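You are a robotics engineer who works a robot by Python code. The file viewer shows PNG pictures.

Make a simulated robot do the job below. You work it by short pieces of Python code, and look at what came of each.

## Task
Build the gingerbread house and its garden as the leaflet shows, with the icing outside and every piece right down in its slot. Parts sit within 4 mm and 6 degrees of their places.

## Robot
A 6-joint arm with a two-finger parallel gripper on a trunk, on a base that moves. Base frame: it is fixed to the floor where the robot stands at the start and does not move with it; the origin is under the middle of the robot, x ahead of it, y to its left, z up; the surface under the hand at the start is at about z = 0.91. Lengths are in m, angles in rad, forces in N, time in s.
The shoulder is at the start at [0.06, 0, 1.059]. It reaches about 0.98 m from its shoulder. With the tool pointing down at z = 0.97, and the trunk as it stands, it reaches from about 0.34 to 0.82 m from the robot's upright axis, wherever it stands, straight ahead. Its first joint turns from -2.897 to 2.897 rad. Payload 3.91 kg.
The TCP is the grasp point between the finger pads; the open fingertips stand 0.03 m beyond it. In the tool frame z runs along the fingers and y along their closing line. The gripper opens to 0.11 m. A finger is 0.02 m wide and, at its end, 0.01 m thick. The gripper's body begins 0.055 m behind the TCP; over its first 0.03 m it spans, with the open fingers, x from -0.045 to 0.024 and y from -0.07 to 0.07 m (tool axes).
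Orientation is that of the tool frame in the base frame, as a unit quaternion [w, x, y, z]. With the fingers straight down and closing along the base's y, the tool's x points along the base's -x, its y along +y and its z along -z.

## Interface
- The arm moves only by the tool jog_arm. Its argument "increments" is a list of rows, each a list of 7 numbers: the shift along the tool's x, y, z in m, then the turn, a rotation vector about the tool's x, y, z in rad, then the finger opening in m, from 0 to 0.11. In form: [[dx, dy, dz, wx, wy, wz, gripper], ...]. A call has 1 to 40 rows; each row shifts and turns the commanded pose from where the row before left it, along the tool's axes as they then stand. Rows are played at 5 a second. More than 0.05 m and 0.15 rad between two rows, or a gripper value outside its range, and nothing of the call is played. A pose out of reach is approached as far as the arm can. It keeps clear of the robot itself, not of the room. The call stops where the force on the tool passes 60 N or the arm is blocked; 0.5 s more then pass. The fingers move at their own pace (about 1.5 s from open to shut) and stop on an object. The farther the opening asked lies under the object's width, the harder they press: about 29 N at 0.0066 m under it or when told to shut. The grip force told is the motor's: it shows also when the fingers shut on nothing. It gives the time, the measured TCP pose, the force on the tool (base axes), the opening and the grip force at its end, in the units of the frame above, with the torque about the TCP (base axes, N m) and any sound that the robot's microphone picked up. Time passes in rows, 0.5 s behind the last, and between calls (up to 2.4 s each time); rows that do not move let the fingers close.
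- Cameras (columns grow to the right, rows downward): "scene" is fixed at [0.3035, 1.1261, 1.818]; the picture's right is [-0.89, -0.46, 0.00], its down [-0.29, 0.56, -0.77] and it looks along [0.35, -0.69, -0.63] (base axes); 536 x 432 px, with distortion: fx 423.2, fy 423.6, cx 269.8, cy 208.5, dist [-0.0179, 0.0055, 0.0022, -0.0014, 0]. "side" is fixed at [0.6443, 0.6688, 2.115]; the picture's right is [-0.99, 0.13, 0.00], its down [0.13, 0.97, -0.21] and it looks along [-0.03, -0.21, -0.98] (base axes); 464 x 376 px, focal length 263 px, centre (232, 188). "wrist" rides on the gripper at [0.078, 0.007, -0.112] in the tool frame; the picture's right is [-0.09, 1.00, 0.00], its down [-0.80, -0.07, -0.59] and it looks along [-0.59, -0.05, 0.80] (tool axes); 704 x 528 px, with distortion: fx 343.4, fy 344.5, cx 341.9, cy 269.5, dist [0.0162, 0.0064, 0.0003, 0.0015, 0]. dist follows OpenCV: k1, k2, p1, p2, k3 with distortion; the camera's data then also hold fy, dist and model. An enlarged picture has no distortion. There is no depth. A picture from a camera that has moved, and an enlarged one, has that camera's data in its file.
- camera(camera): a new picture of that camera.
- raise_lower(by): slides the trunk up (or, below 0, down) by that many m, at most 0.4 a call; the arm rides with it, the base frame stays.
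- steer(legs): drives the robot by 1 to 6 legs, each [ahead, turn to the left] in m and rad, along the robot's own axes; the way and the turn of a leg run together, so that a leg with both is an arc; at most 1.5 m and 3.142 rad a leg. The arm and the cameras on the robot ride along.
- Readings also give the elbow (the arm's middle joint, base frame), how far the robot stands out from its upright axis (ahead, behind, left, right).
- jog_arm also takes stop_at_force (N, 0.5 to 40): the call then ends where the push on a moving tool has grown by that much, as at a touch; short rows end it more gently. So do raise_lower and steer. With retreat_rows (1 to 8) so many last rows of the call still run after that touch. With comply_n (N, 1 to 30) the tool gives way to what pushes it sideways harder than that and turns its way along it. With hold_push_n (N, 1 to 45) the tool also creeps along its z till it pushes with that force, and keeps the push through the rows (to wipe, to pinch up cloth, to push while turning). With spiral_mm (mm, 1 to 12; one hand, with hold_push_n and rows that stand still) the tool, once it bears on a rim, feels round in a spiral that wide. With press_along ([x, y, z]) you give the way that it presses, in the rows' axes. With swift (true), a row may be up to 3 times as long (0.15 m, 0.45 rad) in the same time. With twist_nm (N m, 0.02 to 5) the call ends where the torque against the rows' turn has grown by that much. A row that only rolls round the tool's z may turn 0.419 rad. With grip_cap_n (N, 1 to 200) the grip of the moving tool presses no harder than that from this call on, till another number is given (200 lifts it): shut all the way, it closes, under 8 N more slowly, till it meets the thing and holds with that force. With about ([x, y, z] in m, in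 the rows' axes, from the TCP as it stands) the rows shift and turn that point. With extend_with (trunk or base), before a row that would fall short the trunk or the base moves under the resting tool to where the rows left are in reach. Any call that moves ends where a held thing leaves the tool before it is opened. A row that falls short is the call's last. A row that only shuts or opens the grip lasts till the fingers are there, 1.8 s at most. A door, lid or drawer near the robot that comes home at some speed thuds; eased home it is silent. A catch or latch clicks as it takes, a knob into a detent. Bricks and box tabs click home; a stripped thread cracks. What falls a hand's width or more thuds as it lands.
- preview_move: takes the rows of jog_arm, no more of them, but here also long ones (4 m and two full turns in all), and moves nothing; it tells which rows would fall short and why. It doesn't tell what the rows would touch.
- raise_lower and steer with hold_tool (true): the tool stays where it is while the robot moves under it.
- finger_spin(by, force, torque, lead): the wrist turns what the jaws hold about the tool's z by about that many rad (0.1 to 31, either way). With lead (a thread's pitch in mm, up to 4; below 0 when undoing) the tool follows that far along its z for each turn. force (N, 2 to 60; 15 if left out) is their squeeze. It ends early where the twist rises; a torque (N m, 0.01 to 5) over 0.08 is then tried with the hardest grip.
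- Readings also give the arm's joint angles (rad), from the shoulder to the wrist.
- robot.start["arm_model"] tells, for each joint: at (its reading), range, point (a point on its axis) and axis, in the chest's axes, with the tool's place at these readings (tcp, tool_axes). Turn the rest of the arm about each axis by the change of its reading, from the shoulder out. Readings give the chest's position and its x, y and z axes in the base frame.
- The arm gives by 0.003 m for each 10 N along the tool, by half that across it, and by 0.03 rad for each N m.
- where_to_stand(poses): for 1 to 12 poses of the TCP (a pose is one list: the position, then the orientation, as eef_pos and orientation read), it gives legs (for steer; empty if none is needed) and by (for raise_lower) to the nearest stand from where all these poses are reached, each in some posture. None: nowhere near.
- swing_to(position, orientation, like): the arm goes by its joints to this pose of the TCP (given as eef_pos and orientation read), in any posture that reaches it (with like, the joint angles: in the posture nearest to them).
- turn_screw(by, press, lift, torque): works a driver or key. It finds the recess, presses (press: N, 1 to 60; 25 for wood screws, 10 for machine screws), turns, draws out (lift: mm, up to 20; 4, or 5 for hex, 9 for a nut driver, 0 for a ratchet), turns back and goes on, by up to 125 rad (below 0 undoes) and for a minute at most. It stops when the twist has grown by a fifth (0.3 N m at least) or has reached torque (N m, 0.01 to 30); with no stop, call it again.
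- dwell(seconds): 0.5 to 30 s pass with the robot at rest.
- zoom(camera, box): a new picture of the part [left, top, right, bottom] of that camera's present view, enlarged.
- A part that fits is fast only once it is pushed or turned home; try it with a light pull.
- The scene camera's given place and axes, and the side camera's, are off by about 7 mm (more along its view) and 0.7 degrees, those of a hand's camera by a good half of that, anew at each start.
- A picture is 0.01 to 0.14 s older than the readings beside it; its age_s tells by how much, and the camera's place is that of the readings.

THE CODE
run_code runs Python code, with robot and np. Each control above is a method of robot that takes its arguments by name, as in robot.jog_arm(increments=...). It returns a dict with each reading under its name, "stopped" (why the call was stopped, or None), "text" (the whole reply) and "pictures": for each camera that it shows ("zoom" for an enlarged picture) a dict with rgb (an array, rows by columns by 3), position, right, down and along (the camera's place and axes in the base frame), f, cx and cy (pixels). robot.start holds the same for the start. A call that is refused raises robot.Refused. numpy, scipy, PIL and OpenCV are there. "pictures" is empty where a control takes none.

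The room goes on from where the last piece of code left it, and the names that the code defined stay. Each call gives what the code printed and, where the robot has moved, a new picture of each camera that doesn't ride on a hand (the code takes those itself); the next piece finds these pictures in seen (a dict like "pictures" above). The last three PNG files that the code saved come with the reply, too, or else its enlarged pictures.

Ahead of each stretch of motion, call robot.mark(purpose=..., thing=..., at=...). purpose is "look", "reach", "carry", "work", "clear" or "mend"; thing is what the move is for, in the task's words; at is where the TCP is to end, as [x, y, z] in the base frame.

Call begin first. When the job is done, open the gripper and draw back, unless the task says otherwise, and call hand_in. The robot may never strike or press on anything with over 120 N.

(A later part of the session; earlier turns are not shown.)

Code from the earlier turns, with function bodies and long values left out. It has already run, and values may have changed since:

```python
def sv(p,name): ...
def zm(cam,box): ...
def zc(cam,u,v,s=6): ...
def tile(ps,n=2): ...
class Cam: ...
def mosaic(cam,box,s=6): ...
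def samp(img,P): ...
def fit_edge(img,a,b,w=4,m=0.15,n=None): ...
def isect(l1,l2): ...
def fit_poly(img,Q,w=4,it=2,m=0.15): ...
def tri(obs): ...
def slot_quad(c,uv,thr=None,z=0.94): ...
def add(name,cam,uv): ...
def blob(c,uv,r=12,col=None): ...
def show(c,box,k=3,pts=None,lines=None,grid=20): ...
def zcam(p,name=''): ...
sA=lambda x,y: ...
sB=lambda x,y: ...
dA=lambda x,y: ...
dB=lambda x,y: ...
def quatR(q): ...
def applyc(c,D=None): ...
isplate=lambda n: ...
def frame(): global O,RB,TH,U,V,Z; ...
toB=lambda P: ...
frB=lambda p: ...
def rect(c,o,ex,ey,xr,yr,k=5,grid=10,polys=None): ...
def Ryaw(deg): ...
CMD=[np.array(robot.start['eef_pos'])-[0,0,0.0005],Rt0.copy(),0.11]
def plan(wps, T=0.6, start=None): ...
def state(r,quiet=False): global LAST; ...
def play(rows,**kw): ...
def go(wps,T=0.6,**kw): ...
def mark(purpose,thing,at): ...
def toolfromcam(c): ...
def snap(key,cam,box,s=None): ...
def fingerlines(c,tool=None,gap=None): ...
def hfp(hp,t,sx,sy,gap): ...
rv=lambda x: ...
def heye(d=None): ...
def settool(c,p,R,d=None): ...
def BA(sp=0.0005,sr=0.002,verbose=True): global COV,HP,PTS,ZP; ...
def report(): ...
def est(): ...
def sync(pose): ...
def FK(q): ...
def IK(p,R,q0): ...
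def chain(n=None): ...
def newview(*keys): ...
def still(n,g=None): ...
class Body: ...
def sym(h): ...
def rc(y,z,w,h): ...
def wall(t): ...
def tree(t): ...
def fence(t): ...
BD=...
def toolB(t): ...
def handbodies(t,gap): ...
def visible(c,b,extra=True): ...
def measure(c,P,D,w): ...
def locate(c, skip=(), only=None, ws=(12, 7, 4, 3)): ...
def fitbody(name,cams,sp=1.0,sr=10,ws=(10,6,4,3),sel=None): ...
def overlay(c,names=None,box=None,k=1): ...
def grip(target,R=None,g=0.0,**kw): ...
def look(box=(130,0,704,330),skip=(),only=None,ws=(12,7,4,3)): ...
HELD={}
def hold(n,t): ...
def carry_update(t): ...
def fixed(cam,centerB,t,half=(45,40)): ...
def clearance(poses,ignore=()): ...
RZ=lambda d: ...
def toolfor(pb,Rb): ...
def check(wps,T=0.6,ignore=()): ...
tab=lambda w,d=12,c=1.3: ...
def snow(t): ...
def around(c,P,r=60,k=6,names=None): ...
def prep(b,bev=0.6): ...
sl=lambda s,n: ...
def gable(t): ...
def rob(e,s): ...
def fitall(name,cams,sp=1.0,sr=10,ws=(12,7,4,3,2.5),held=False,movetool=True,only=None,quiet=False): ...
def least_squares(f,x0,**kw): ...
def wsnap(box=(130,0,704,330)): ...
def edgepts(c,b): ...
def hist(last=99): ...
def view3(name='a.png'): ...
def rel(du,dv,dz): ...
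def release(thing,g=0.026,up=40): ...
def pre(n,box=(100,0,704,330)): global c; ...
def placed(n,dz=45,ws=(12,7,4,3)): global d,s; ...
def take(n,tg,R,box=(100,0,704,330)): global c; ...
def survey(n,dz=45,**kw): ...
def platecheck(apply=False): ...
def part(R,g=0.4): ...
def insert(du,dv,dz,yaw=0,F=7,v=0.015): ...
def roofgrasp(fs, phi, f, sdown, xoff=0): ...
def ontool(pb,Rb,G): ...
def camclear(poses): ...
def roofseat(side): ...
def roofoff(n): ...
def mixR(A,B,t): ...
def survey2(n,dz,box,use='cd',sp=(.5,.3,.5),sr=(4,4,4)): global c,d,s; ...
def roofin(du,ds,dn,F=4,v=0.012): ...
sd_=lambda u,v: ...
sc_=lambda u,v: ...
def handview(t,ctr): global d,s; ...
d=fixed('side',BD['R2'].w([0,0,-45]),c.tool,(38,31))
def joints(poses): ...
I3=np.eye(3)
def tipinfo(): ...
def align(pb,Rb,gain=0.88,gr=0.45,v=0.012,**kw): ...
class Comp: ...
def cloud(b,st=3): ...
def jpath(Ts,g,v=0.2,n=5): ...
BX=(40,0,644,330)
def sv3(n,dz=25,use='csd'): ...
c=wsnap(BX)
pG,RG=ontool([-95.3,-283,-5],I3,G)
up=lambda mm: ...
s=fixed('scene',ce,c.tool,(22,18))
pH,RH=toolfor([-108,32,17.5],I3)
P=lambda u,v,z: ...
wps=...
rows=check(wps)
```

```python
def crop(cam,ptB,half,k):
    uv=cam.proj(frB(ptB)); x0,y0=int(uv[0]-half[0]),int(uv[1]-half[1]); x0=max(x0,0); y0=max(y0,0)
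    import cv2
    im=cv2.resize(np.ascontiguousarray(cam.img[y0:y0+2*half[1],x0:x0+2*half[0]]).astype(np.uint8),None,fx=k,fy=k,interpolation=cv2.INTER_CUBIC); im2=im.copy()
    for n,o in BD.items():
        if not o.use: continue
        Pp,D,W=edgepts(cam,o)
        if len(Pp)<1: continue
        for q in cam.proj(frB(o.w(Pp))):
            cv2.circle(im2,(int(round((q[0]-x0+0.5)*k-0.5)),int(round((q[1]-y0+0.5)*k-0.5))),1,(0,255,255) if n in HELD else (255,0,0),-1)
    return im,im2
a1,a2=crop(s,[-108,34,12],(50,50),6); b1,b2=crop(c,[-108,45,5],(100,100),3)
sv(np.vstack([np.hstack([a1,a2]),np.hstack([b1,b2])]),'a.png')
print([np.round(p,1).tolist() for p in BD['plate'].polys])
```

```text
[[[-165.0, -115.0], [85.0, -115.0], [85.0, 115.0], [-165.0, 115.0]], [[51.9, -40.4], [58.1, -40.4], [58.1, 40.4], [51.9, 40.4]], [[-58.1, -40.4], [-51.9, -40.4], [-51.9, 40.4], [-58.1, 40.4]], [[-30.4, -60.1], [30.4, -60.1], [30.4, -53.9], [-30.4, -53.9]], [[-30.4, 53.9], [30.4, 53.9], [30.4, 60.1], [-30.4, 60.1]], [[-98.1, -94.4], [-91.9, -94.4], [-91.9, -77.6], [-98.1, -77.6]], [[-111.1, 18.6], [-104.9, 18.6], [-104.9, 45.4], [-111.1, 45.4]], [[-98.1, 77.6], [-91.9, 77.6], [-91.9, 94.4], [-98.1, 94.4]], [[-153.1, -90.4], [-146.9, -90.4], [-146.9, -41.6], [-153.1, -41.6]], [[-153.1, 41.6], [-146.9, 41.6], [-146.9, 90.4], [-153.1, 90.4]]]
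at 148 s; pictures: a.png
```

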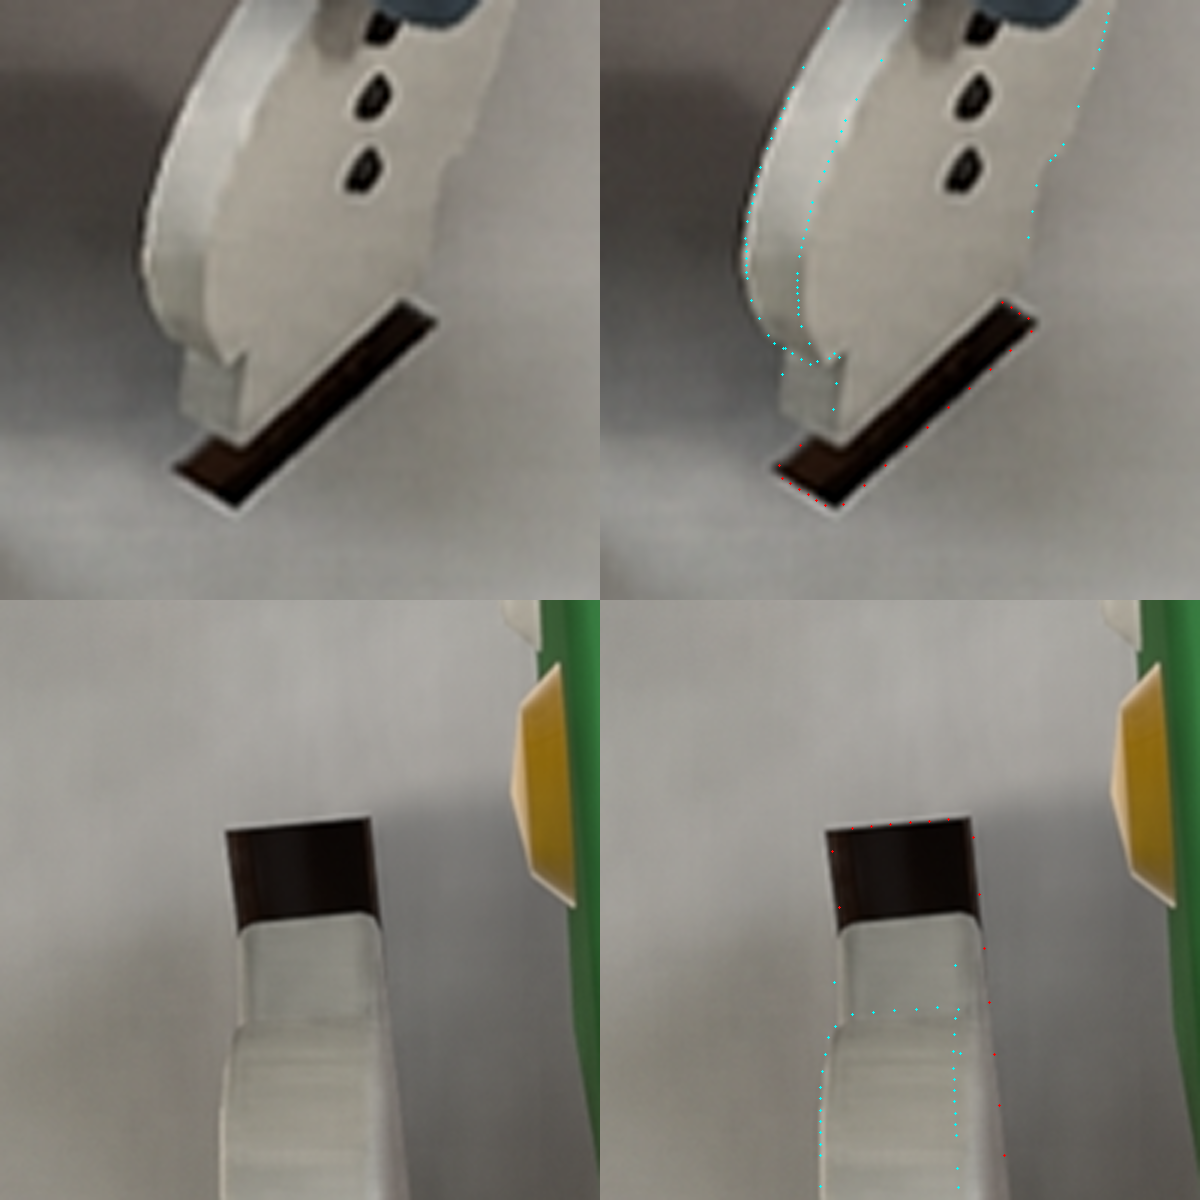

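```python
r=align([-108.15,32,13.4],I3,gain=0.8,gr=0.2); sv3('S',25,use='cs')
a1,a2=crop(s,[-108,34,12],(50,50),6); b1,b2=crop(c,[-108,45,5],(100,100),3)
sv(np.vstack([np.hstack([a1,a2]),np.hstack([b1,b2])]),'b.png')
```

```text
t 149.1 B [-108.27   37.19   79.15] err [-0.57 -1.85 -1.24] rot mrad [ 1.2  0.6 -0.7] F [-0.1 -0.3  0.4] M [-0.04  0.02 -0.02] gap 0.0052 28.9 stopped None
    {"joints allow a turn about the tool's z of": [0.349, -5.585]}
   est [-107.37   37.19   78.86] vs cmd [ 0.33 -1.85 -1.52] [0.7 0.1 0.1]  cam-read [ 1.8  -0.   -0.56] [-1.  -1.1  1.5]
   tool [-107.72   38.41   79.72] d [-0.35  1.21  0.85] [-0.2  3.9 -1.9] vs cmd [-0.02 -0.64 -0.67] [ 0.4  4.  -1.8]
   FIT S [-108.46   31.72   13.81] ypr [-0.26  0.3   0.28] d [ 0.3  0.  -0.5  1.4  3.7 -1.3] sd [0.22 0.07 0.41]
   in hand [16.25 -0.48 64.23] normal [-0.0036  1.      0.0028] up [-0.3464  0.0014 -0.9381]
      wr:plate:183/185:0.66 wr:G1:59/102:0.95 wr:R2:36/80:1.51 wr:W2:24/29:1.07 wr:T1:38/53:0.79 wr:S:56/99:0.46 sc:S:108/116:0.51
   TAB [-108.52   31.78    1.81]
at 149 s; pictures: scene, side, a.png, b.png
```

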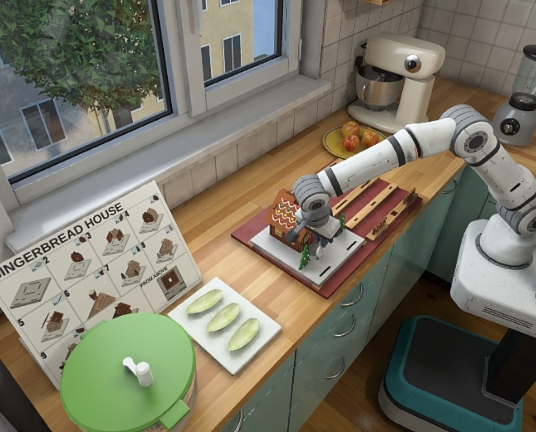

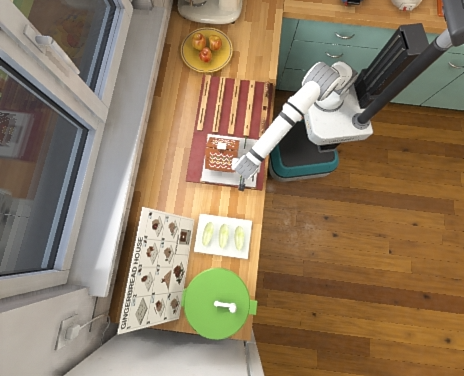

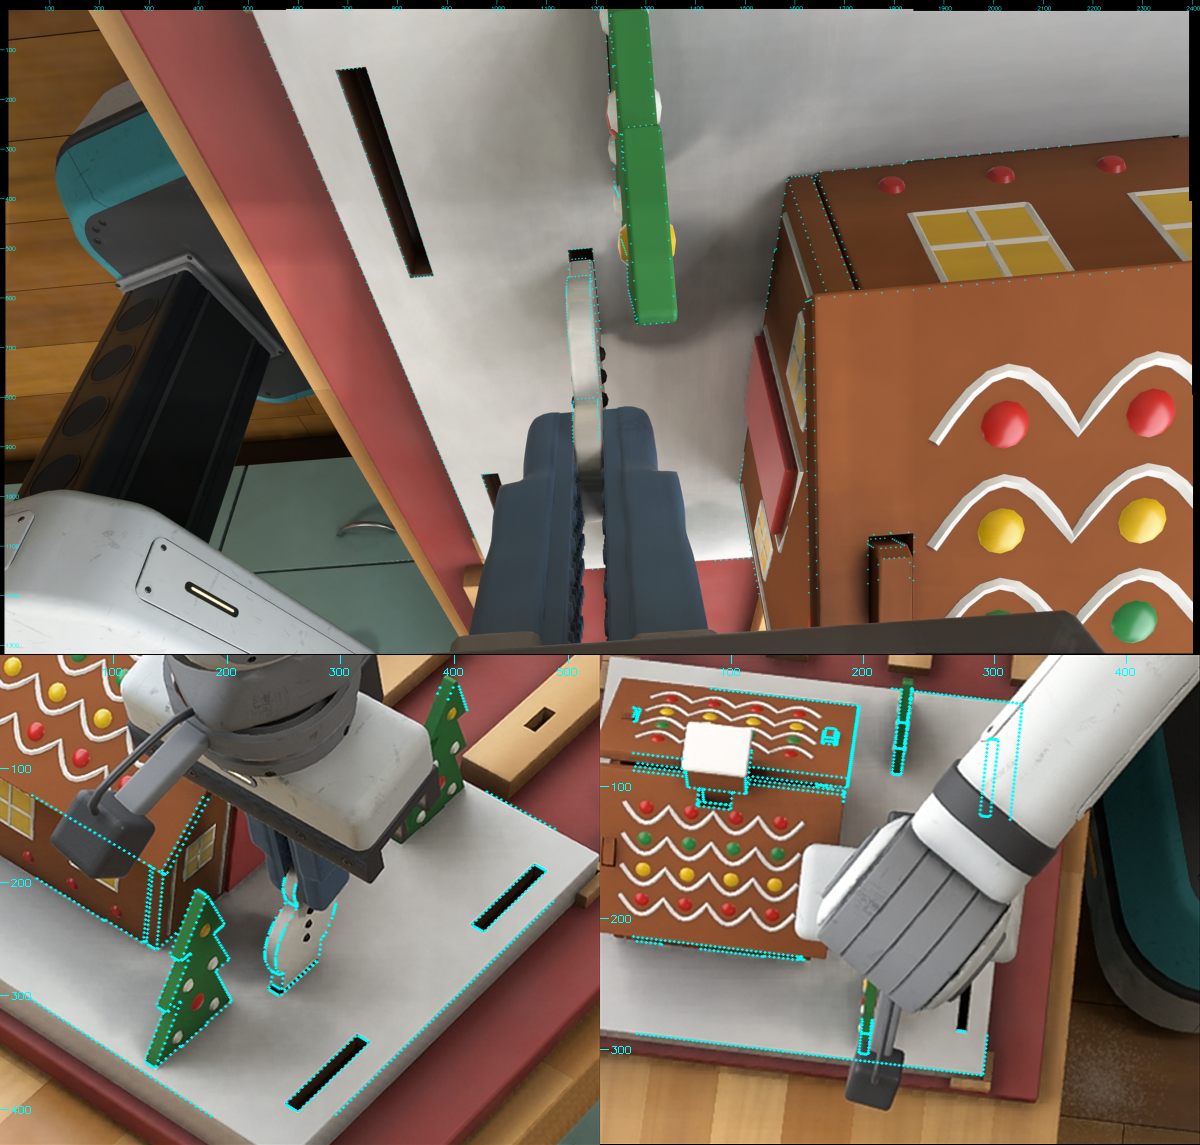

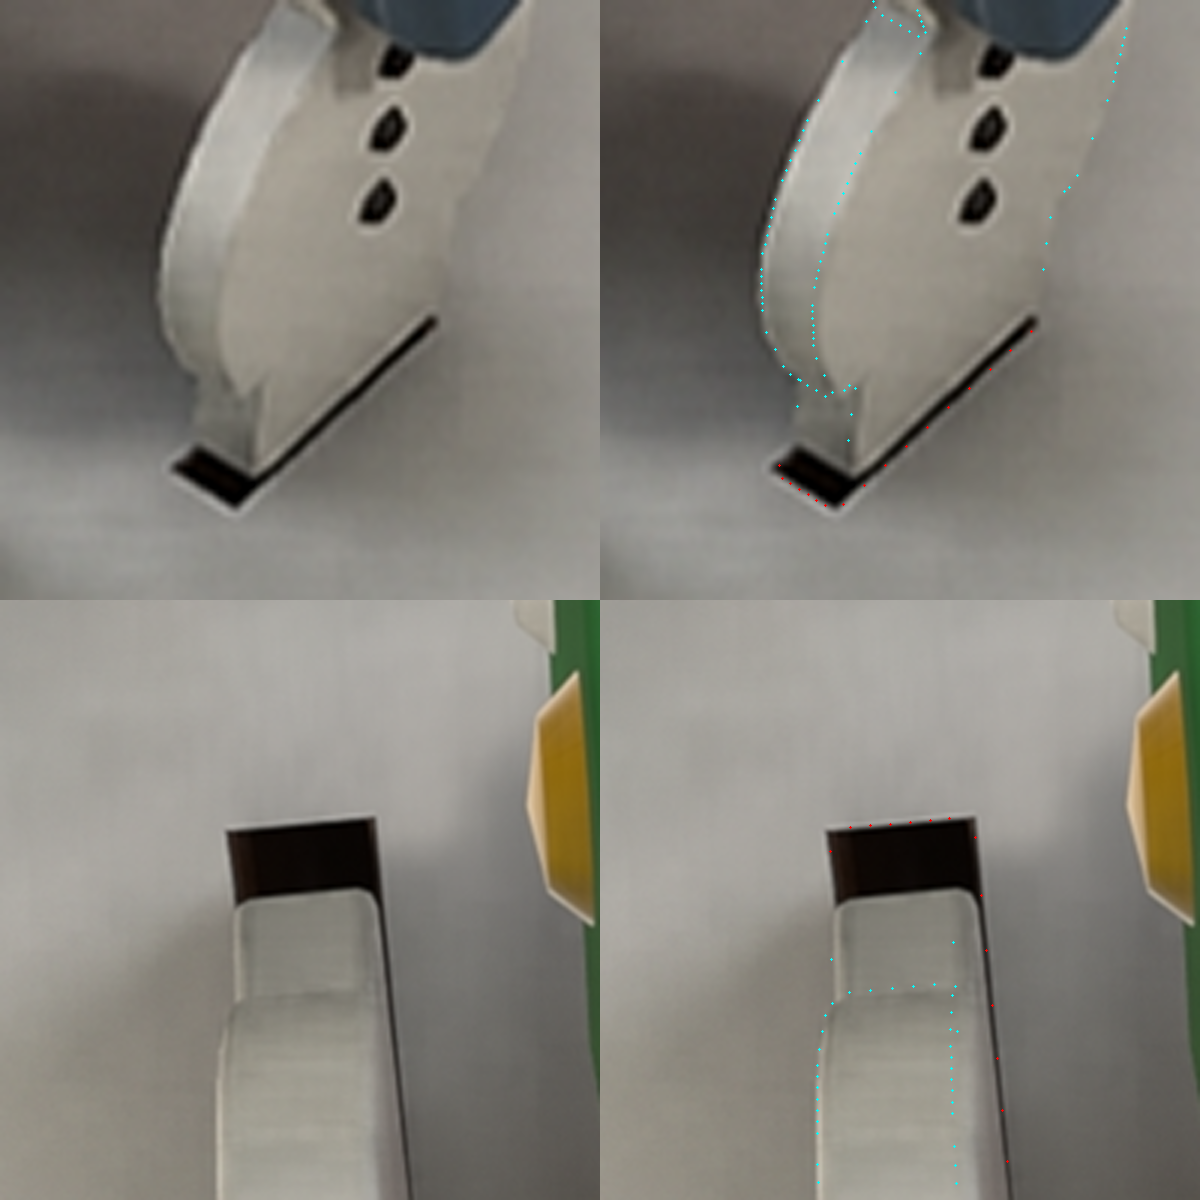

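```python
r=insert(0.2,0.3,16.0,F=6); sv3('S',25,use='cs')
a1,a2=crop(s,[-108,34,12],(50,50),6); b1,b2=crop(c,[-108,45,5],(100,100),3)
sv(np.vstack([np.hstack([a1,a2]),np.hstack([b1,b2])]),'b.png')
```

```text
t 150.6 B [-106.48   38.27   78.35] err [ 1.04 -0.43 14.63] rot mrad [-0.5 -4.9  1.4] F [-1.   0.6  0.5] M [ 0.02 -0.01  0.01] gap 0.0052 28.6 stopped stopped in row 5: the force on the tool changed by as much as was asked; the commanded pose now lies on the row's line, as far along as the tool got
    {"joints allow a turn about the tool's z of": [0.349, -5.585], 'stopped in row 5': "the force on the tool changed by as much as was asked; the commanded pose now lies on the row's line, as far along as the tool got"}
   est [-106.93   38.14   78.44] vs cmd [-0.45 -0.13  0.1 ] [-0.1  0.7  0.2]  cam-read [-0.9  -0.26  0.19] [-0.2  1.4  0.3]
   tool [-107.02   38.4    79.02] d [-0.09  0.26  0.58] [ 0.1  2.4 -1.2] vs cmd [-0.54  0.13  0.67] [ 0.1  3.2 -1. ]
   FIT S [-107.71   31.53   12.98] ypr [-0.24  0.26  0.23] d [ 0.2 -0.  -0.4  2.3  3.2 -1.5] sd [0.23 0.08 0.41]
   in hand [16.14 -0.55 64.4 ] normal [-0.0033  1.      0.0037] up [-0.346   0.0023 -0.9382]
      wr:plate:182/186:0.46 wr:G1:67/103:1.29 wr:R2:41/80:1.84 wr:W2:21/30:0.56 wr:T1:35/54:0.76 wr:S:54/97:0.44 sc:S:104/114:0.58
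   TAB [-107.76   31.57    0.98]
at 151 s; pictures: scene, side, a.png, b.png
```

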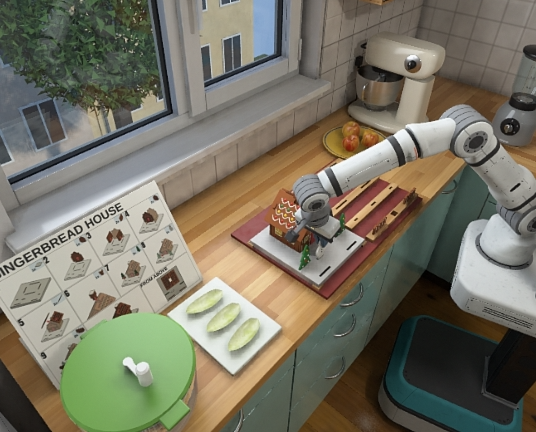

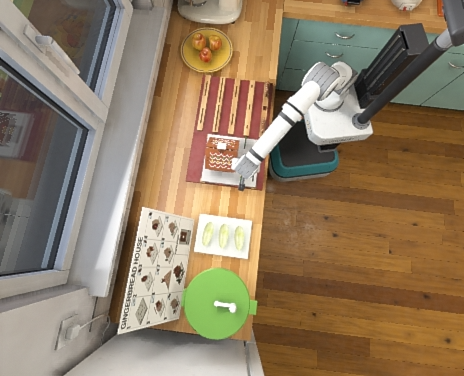

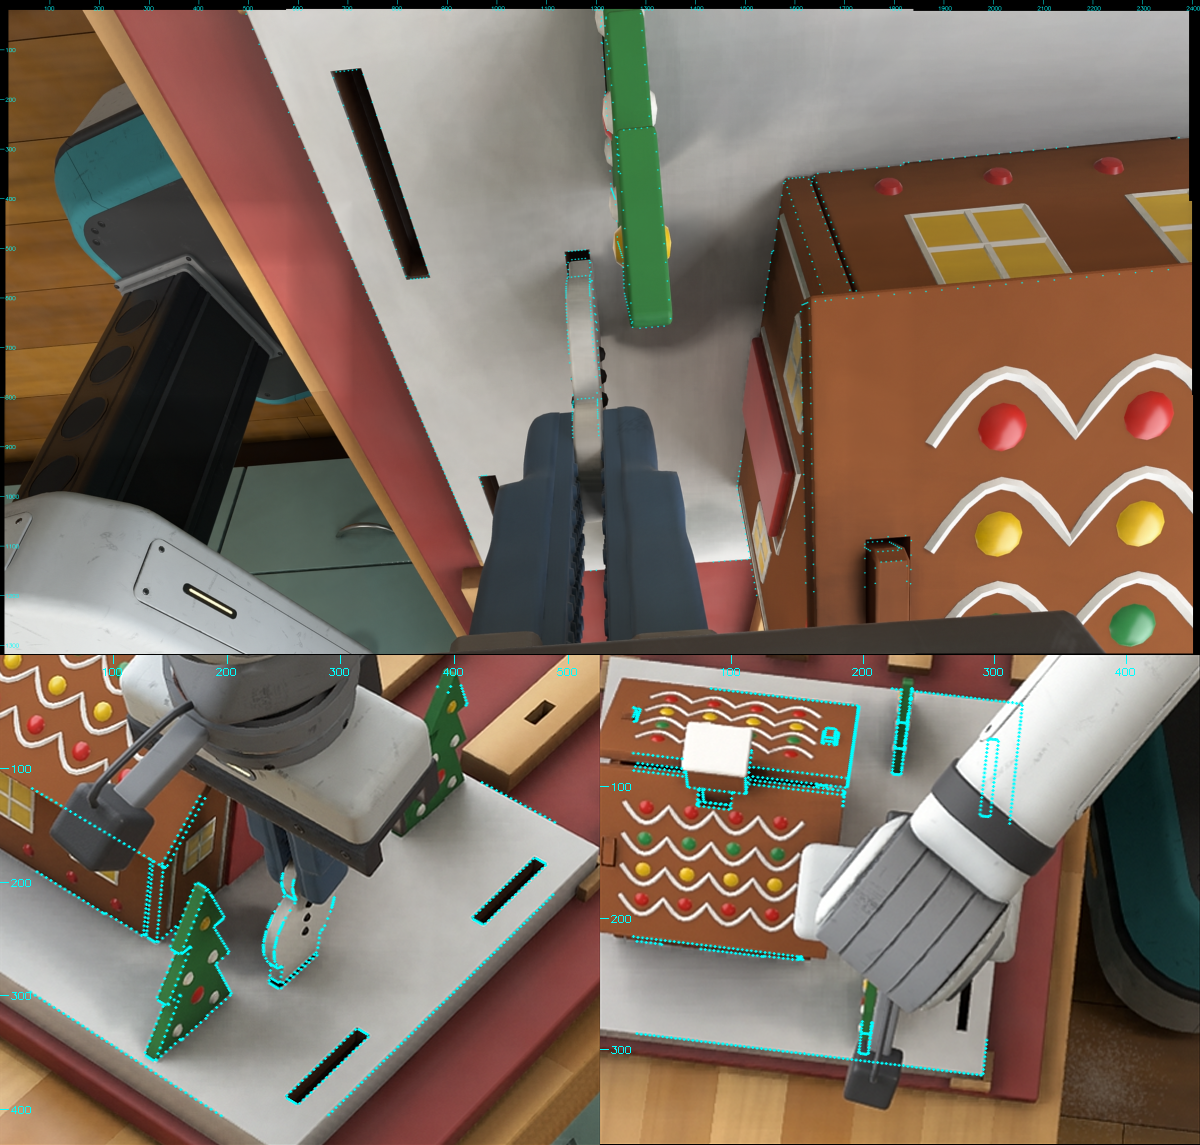

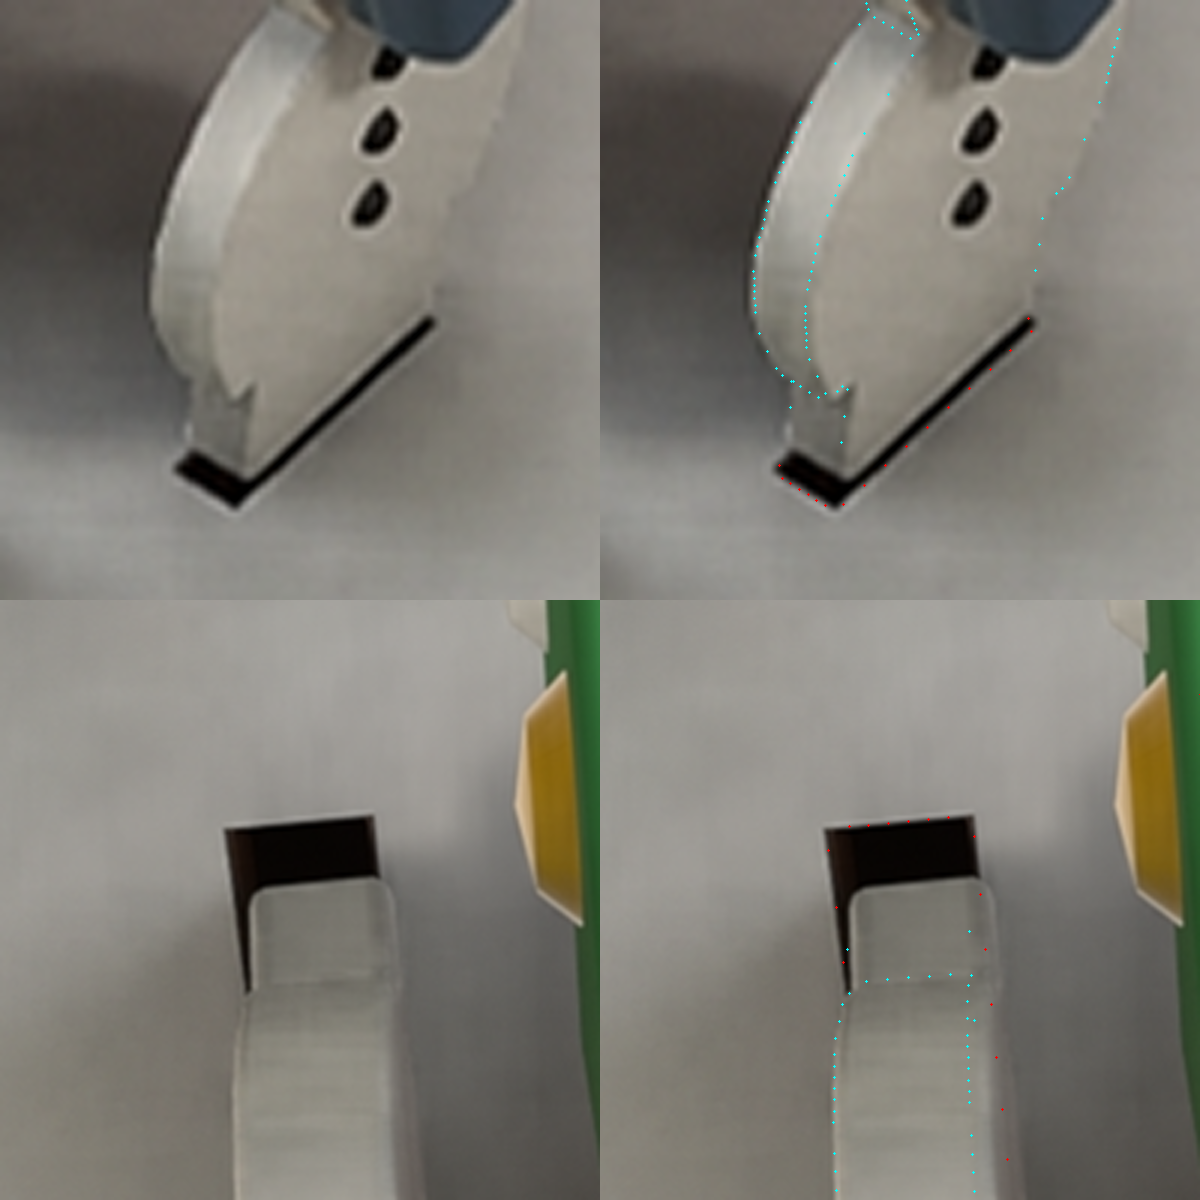

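```python
r=insert(-0.55,0.7,15.2,F=6); sv3('S',25,use='cs')
a1,a2=crop(s,[-108,34,12],(50,50),6); b1,b2=crop(c,[-108,45,5],(100,100),3)
sv(np.vstack([np.hstack([a1,a2]),np.hstack([b1,b2])]),'b.png')
```

```text
t 152.9 B [-108.29   39.67   66.65] err [-0.72  0.57  2.83] rot mrad [-0.4 -0.4  0.5] F [-0.6  0.5  2.4] M [ 0.    0.02 -0.03] gap 0.0052 28.6 stopped stopped in row 8: the force on the tool changed by as much as was asked; the commanded pose now lies on the row's line, as far along as the tool got
    {"joints allow a turn about the tool's z of": [0.349, -5.585], 'stopped in row 8': "the force on the tool changed by as much as was asked; the commanded pose now lies on the row's line, as far along as the tool got"}
   est [-108.24   40.36   65.73] vs cmd [ 0.04  0.69 -0.92] [ 0.7 -0.3 -0.1]  cam-read [ 0.09  1.37 -1.84] [ 1.4 -0.5 -0.1]
   tool [-107.78   40.04   67.21] d [ 0.46 -0.31  1.49] [-0.9 -0.4 -0.1] vs cmd [0.5  0.37 0.57] [-0.2 -0.6 -0.2]
   FIT S [-108.44   33.39    1.69] ypr [-0.22  0.26  0.21] d [ 0.3  0.  -0.9  3.2  3.6 -1.9] sd [0.23 0.08 0.37]
   in hand [16.21 -0.58 63.84] normal [-0.003   1.      0.0046] up [-0.3463  0.0033 -0.9381]
      wr:plate:165/167:0.13 wr:G1:47/69:1.01 wr:R2:14/55:1.35 wr:W2:21/30:1.55 wr:T1:44/66:0.59 wr:S:49/89:0.43 sc:S:84/101:0.44
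   TAB [-108.49   33.43  -10.31]
at 153 s; pictures: scene, side, a.png, b.png
```

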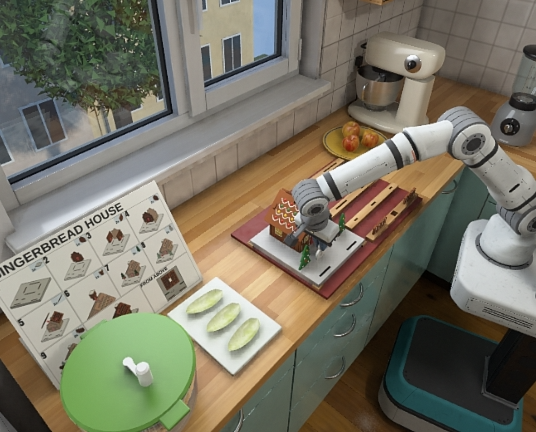

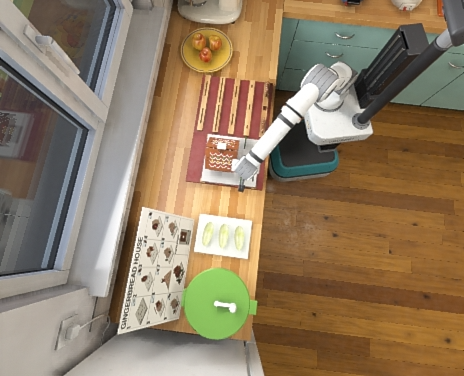

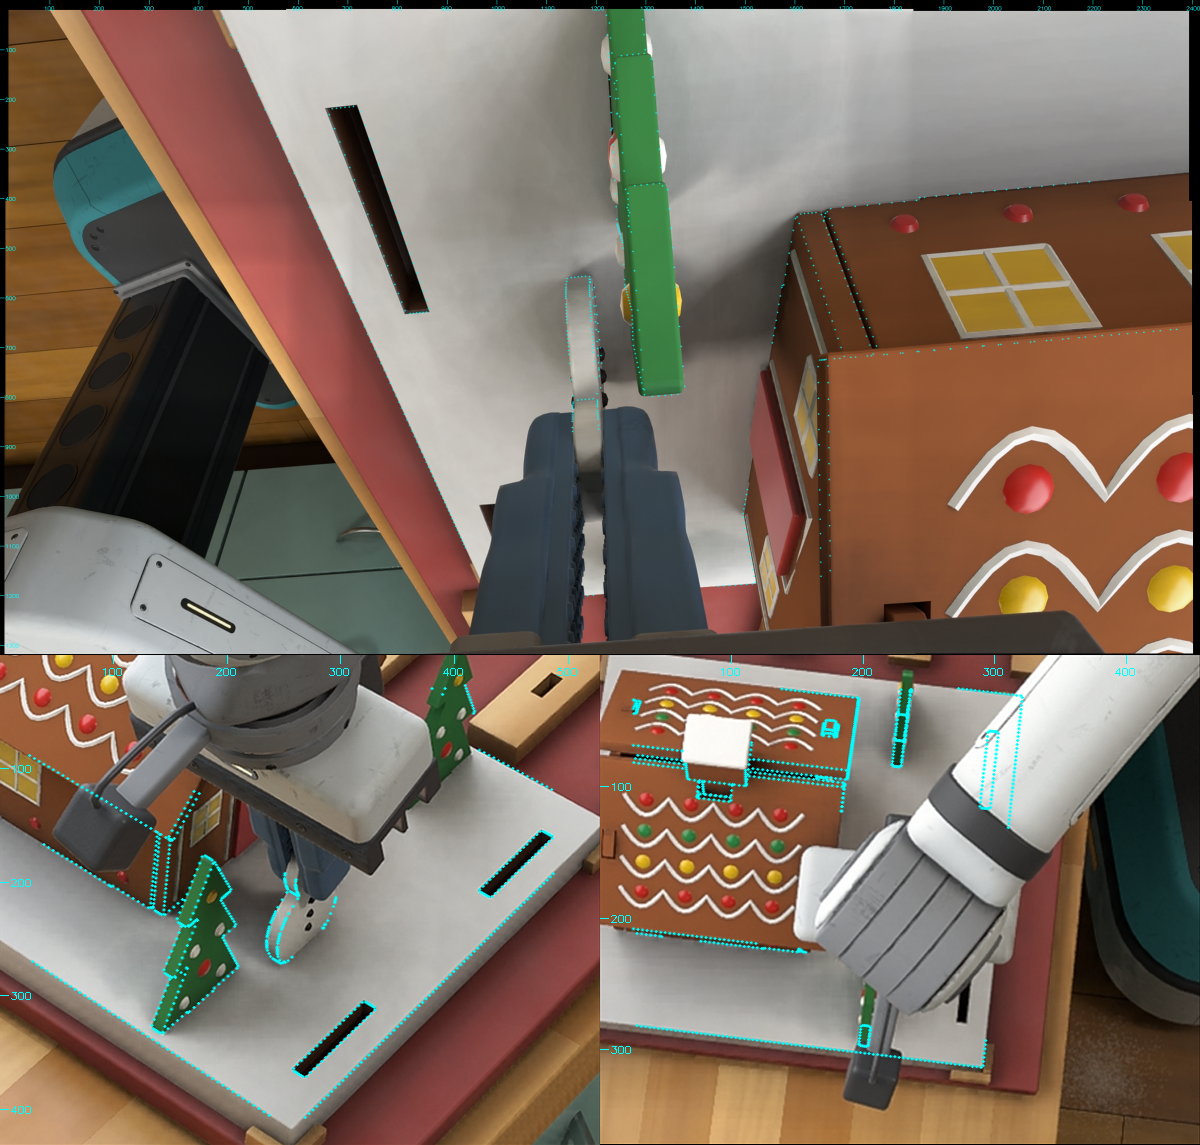

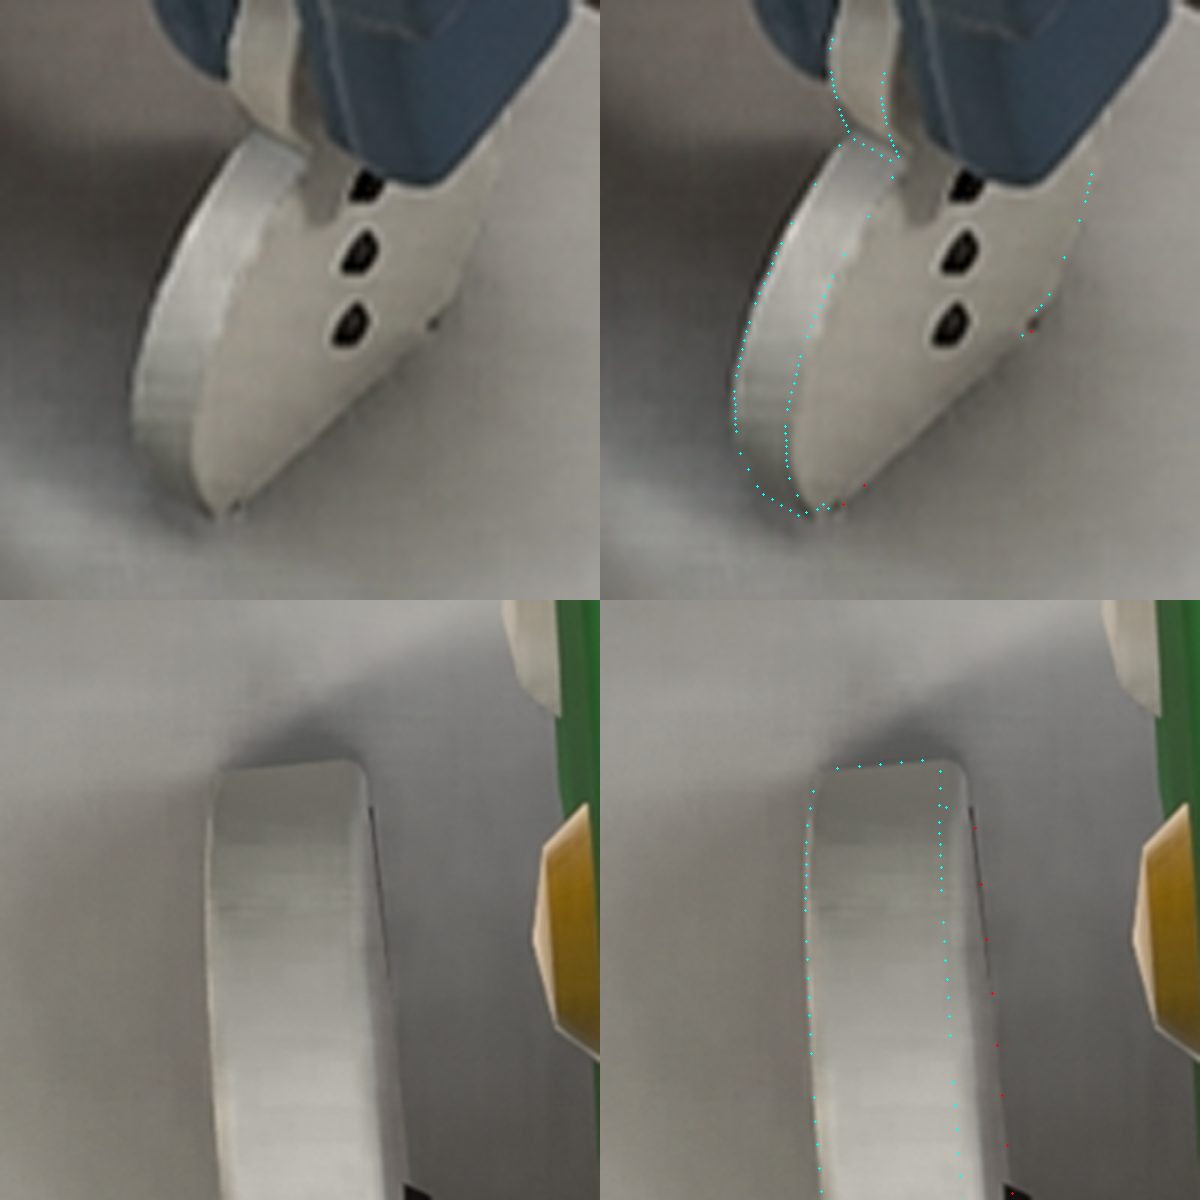

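```python
release('snowman',g=0.016); sync(est())
BD['S'].p=np.array([-108.2,32.3,0.6])
RF=Ryaw(-90); R0=CMD[1].copy(); tg=frB([-170.5,-188,38.0])
wps=[(rel(0,4,36),None,0.022,0.12),(frB([-140,-10,112]),mixR(R0,RF,0.35),0.026,0.18),(frB([-168,-150,100]),RF,0.026,0.2),(tg+up(40),RF,0.026,0.16),(tg+up(23),None,None,0.12),(tg,None,0.018,0.06)]
rows=check(wps); camclear(plan(wps)[1]); joints(plan(wps)[1]); print(np.round(BD['F1'].polys[0],1).tolist())
```

```text
t 153.5 B [-108.09   39.72   66.35] err [-0.31 -0.32 -0.87] rot mrad [-1.2 -1.2 -1.1] F [-0.2 -0.   0.7] M [ 0.01  0.03 -0.03] gap 0.0159 0.1 stopped None
    {'mean force': [-0.14, 0.33, 0.45], "joints allow a turn about the tool's z of": [0.349, -5.585]}
   est [-108.1    40.43   65.41] vs cmd [-0.31  0.39 -1.8 ] [-0.1 -0.2 -0.6]  cam-read [-0.    1.43 -1.87] [2.2 1.9 1. ]
15 rows; clear: /5S /5S /2S /14S /26R2 /24R1 /32T2 /40T2 /37F1 /26F1 /13F1 /7F1 /6F1 /5F1 /5F1
every row is in reach
cam clear 75.0
j5 [-0.21 -0.2  -0.2  -0.18 -0.15 -0.12 -0.09 -0.05 -0.02 -0.   -0.   -0.    0.    0.   -0.  ]
j6 [1.4  1.42 1.41 1.36 1.27 1.16 1.06 0.97 0.9  0.84 0.79 0.75 0.72 0.71 0.7 ]
max step [0.06 0.1  0.15 0.04 0.11 0.08]
[[22.7, -12.0], [24.0, -10.7], [24.0, 0.0], [36.0, 0.0], [36.0, 26.0], [27.0, 34.0], [18.0, 26.0], [9.0, 34.0], [0.0, 26.0], [-9.0, 34.0], [-18.0, 26.0], [-27.0, 34.0], [-36.0, 26.0], [-36.0, 0.0], [-24.0, 0.0], [-24.0, -10.7], [-22.7, -12.0]]
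at 154 s; pictures: scene, side
```

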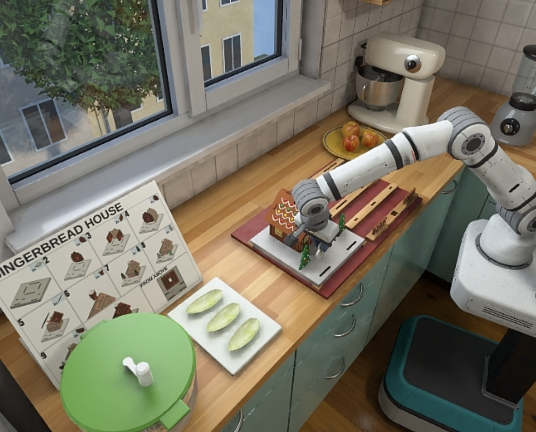

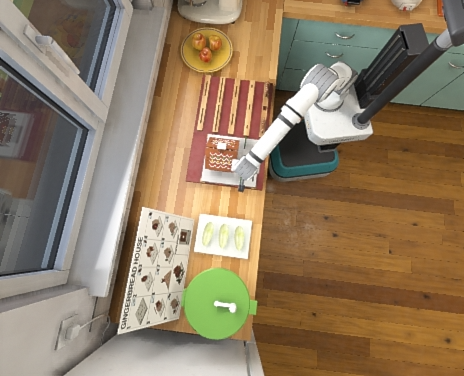

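```python
wps=[(rel(0,2,48),None,0.022,0.12),(frB([-138,-15,116]),mixR(R0,RF,0.35),0.026,0.18),(frB([-168,-150,100]),RF,0.026,0.2),(tg+up(40),RF,0.026,0.16),(tg+up(23),None,None,0.12),(tg,None,0.018,0.06)]
rows=check(wps)
ps=plan(wps)[1]; print([toB(p).round(0).tolist() for p,R,g in ps])
```

```text
15 rows; clear: /5S /5S /7S /18S /30R1 /27R2 /29T2 /37T2 /40F1 /28F1 /15F1 /8F1 /6F1 /5F1 /5F1
every row is in reach
[[-108.0, 41.0, 69.0], [-108.0, 41.0, 81.0], [-110.0, 38.0, 96.0], [-117.0, 25.0, 109.0], [-128.0, 1.0, 114.0], [-140.0, -32.0, 113.0], [-150.0, -68.0, 110.0], [-158.0, -105.0, 105.0], [-164.0, -139.0, 98.0], [-169.0, -167.0, 86.0], [-170.0, -182.0, 71.0], [-170.0, -188.0, 56.0], [-170.0, -188.0, 46.0], [-170.0, -188.0, 40.0], [-170.0, -188.0, 38.0]]
at 154 s; pictures: scene, side
```

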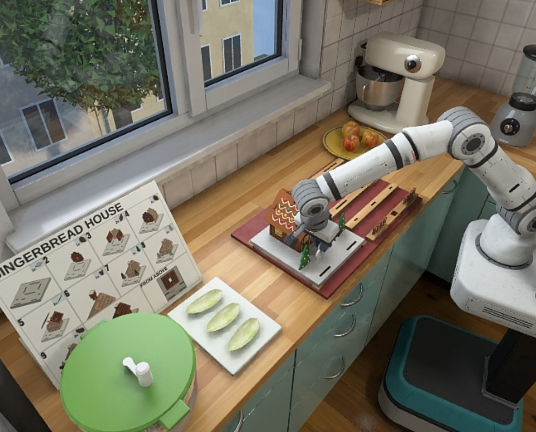

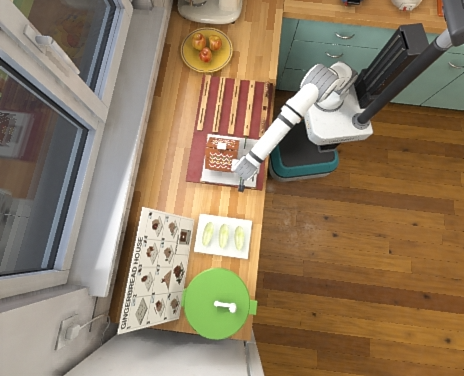

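```python
mark('reach','first fence',tg); r=play(rows+still(1,0.018)); pre('F1',box=BX); placed('S',30,ws=(14,10,6,4))
fitall('F1',[c],sp=1.0,sr=10); sync(c.tool); sv(overlay(c,k=0.45),'a.png')
```

```text
t 156.8 B [-167.37 -188.83   38.65] err [ 3.13 -0.83  0.65] rot mrad [ 4.7 -3.7  3.4] F [ 0.6  1.1 -0.6] M [-0.    0.05  0.02] gap 0.0179 0.2 stopped None
    {"joints allow a turn about the tool's z of": [0.698, -5.061]}
   est [-167.12 -187.87   38.24] vs cmd [3.38 0.13 0.24] [ 5.4 -4.3  3.3]  cam-read [ 0.49  1.93 -0.81] [ 1.4 -1.3 -0.1]
   tool [-168.09 -187.82   38.27] d [-0.97  0.05  0.03] [0.1 0.4 0.6] vs cmd [2.41 0.18 0.27] [ 5.5 -3.9  3.9]
      wr:plate:9/44:0.33 wr:F1:58/129:0.95
   FIT S [-108.18   32.4     1.1 ] ypr [-0.9   0.2   0.21] d [  0.    0.1   0.5  -0.1  -1.  -11.9] sd [0.25 0.34 0.29]
      sc:S:184/193:0.44 si:S:119/125:1.00
   tool [-167.72 -187.81   38.39] d [-0.59  0.06  0.15] [-0.   0.4  0.5] vs cmd [0.37 0.01 0.12] [-0.1  0.  -0. ]
   FIT F1 [-169.59 -186.93   -5.9 ] ypr [0.03 0.05 0.02] d [ 0.4  1.  -0.6  0.7 -0.7  3.6] sd [0.25 0.44 0.62]
      wr:plate:10/44:0.44 wr:F1:89/127:0.34
at 157 s; pictures: scene, side, b.png, a.png
```

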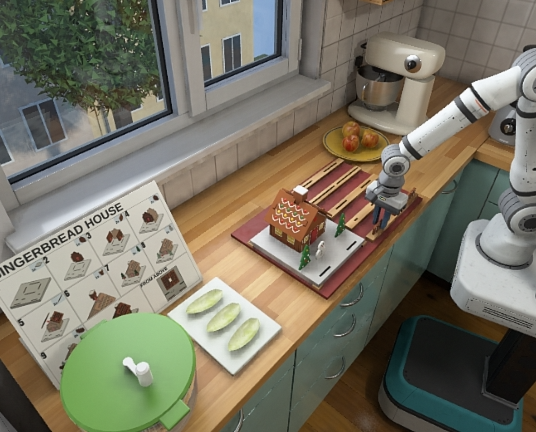

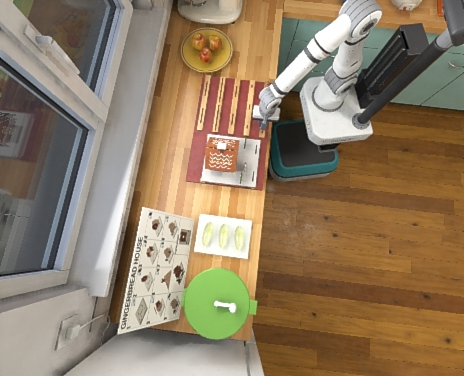

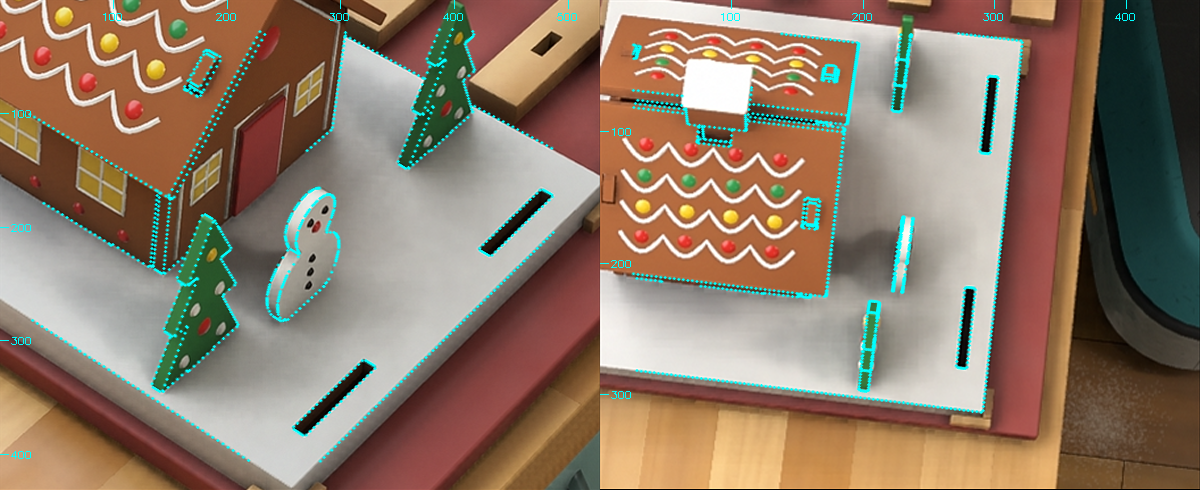

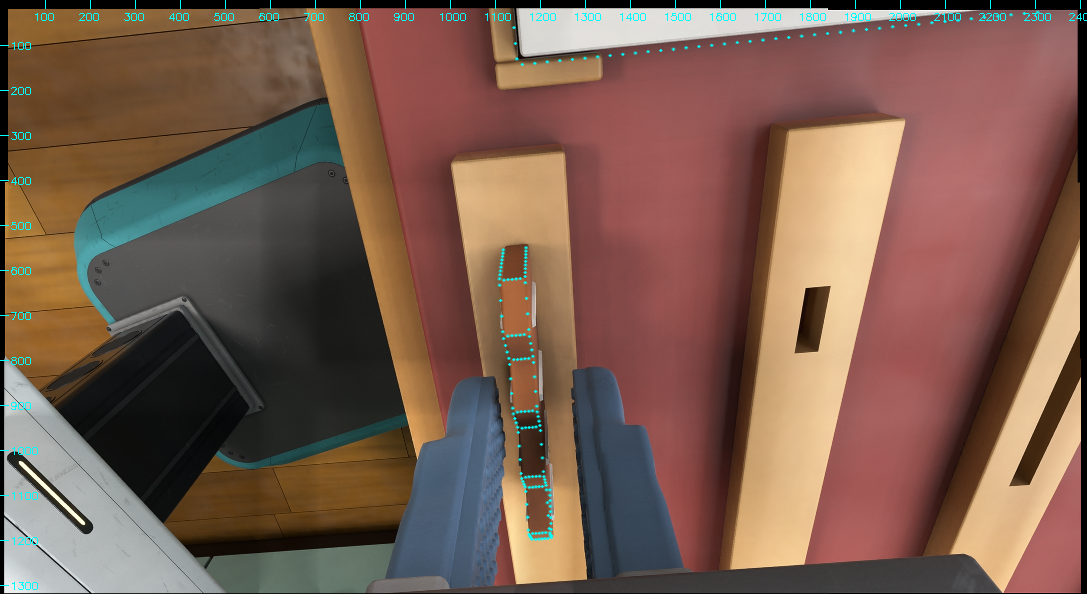

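```python
BD['F1'].p=np.array([-170,-188,-5.3]); BD['F1'].R=I3.copy()
fitall('F1',[c],sp=0.5,sr=6,ws=(30,20,12,7,4,3)); sv(overlay(c,k=0.45),'a.png')
a1,a2=crop(s,[-150,-85,0],(75,75),4); b1,b2=crop(d,[-150,-85,0],(75,75),4)
sv(np.vstack([np.hstack([a1,a2])[:,:1000],np.hstack([b1,b2])[:,:1000]]) if a1.shape[1]*2>=1000 else np.hstack([b1,b2]),'b.png')
```

```text
tool [-167.78 -188.97   38.5 ] d [-0.65 -1.1   0.26] [-0.8  0.4 -0.2] vs cmd [-0.06 -1.16  0.1 ] [-0.8 -0.  -0.7]
   FIT F1 [-169.6  -187.92   -5.52] ypr [-0.02  0.01  0.1 ] d [ 0.4  0.1 -0.2  1.8  0.2 -0.3] sd [0.35 0.27 0.4 ]
      wr:plate:38/38:0.11 wr:F1:109/129:0.45
at 157 s; pictures: a.png, b.png
```

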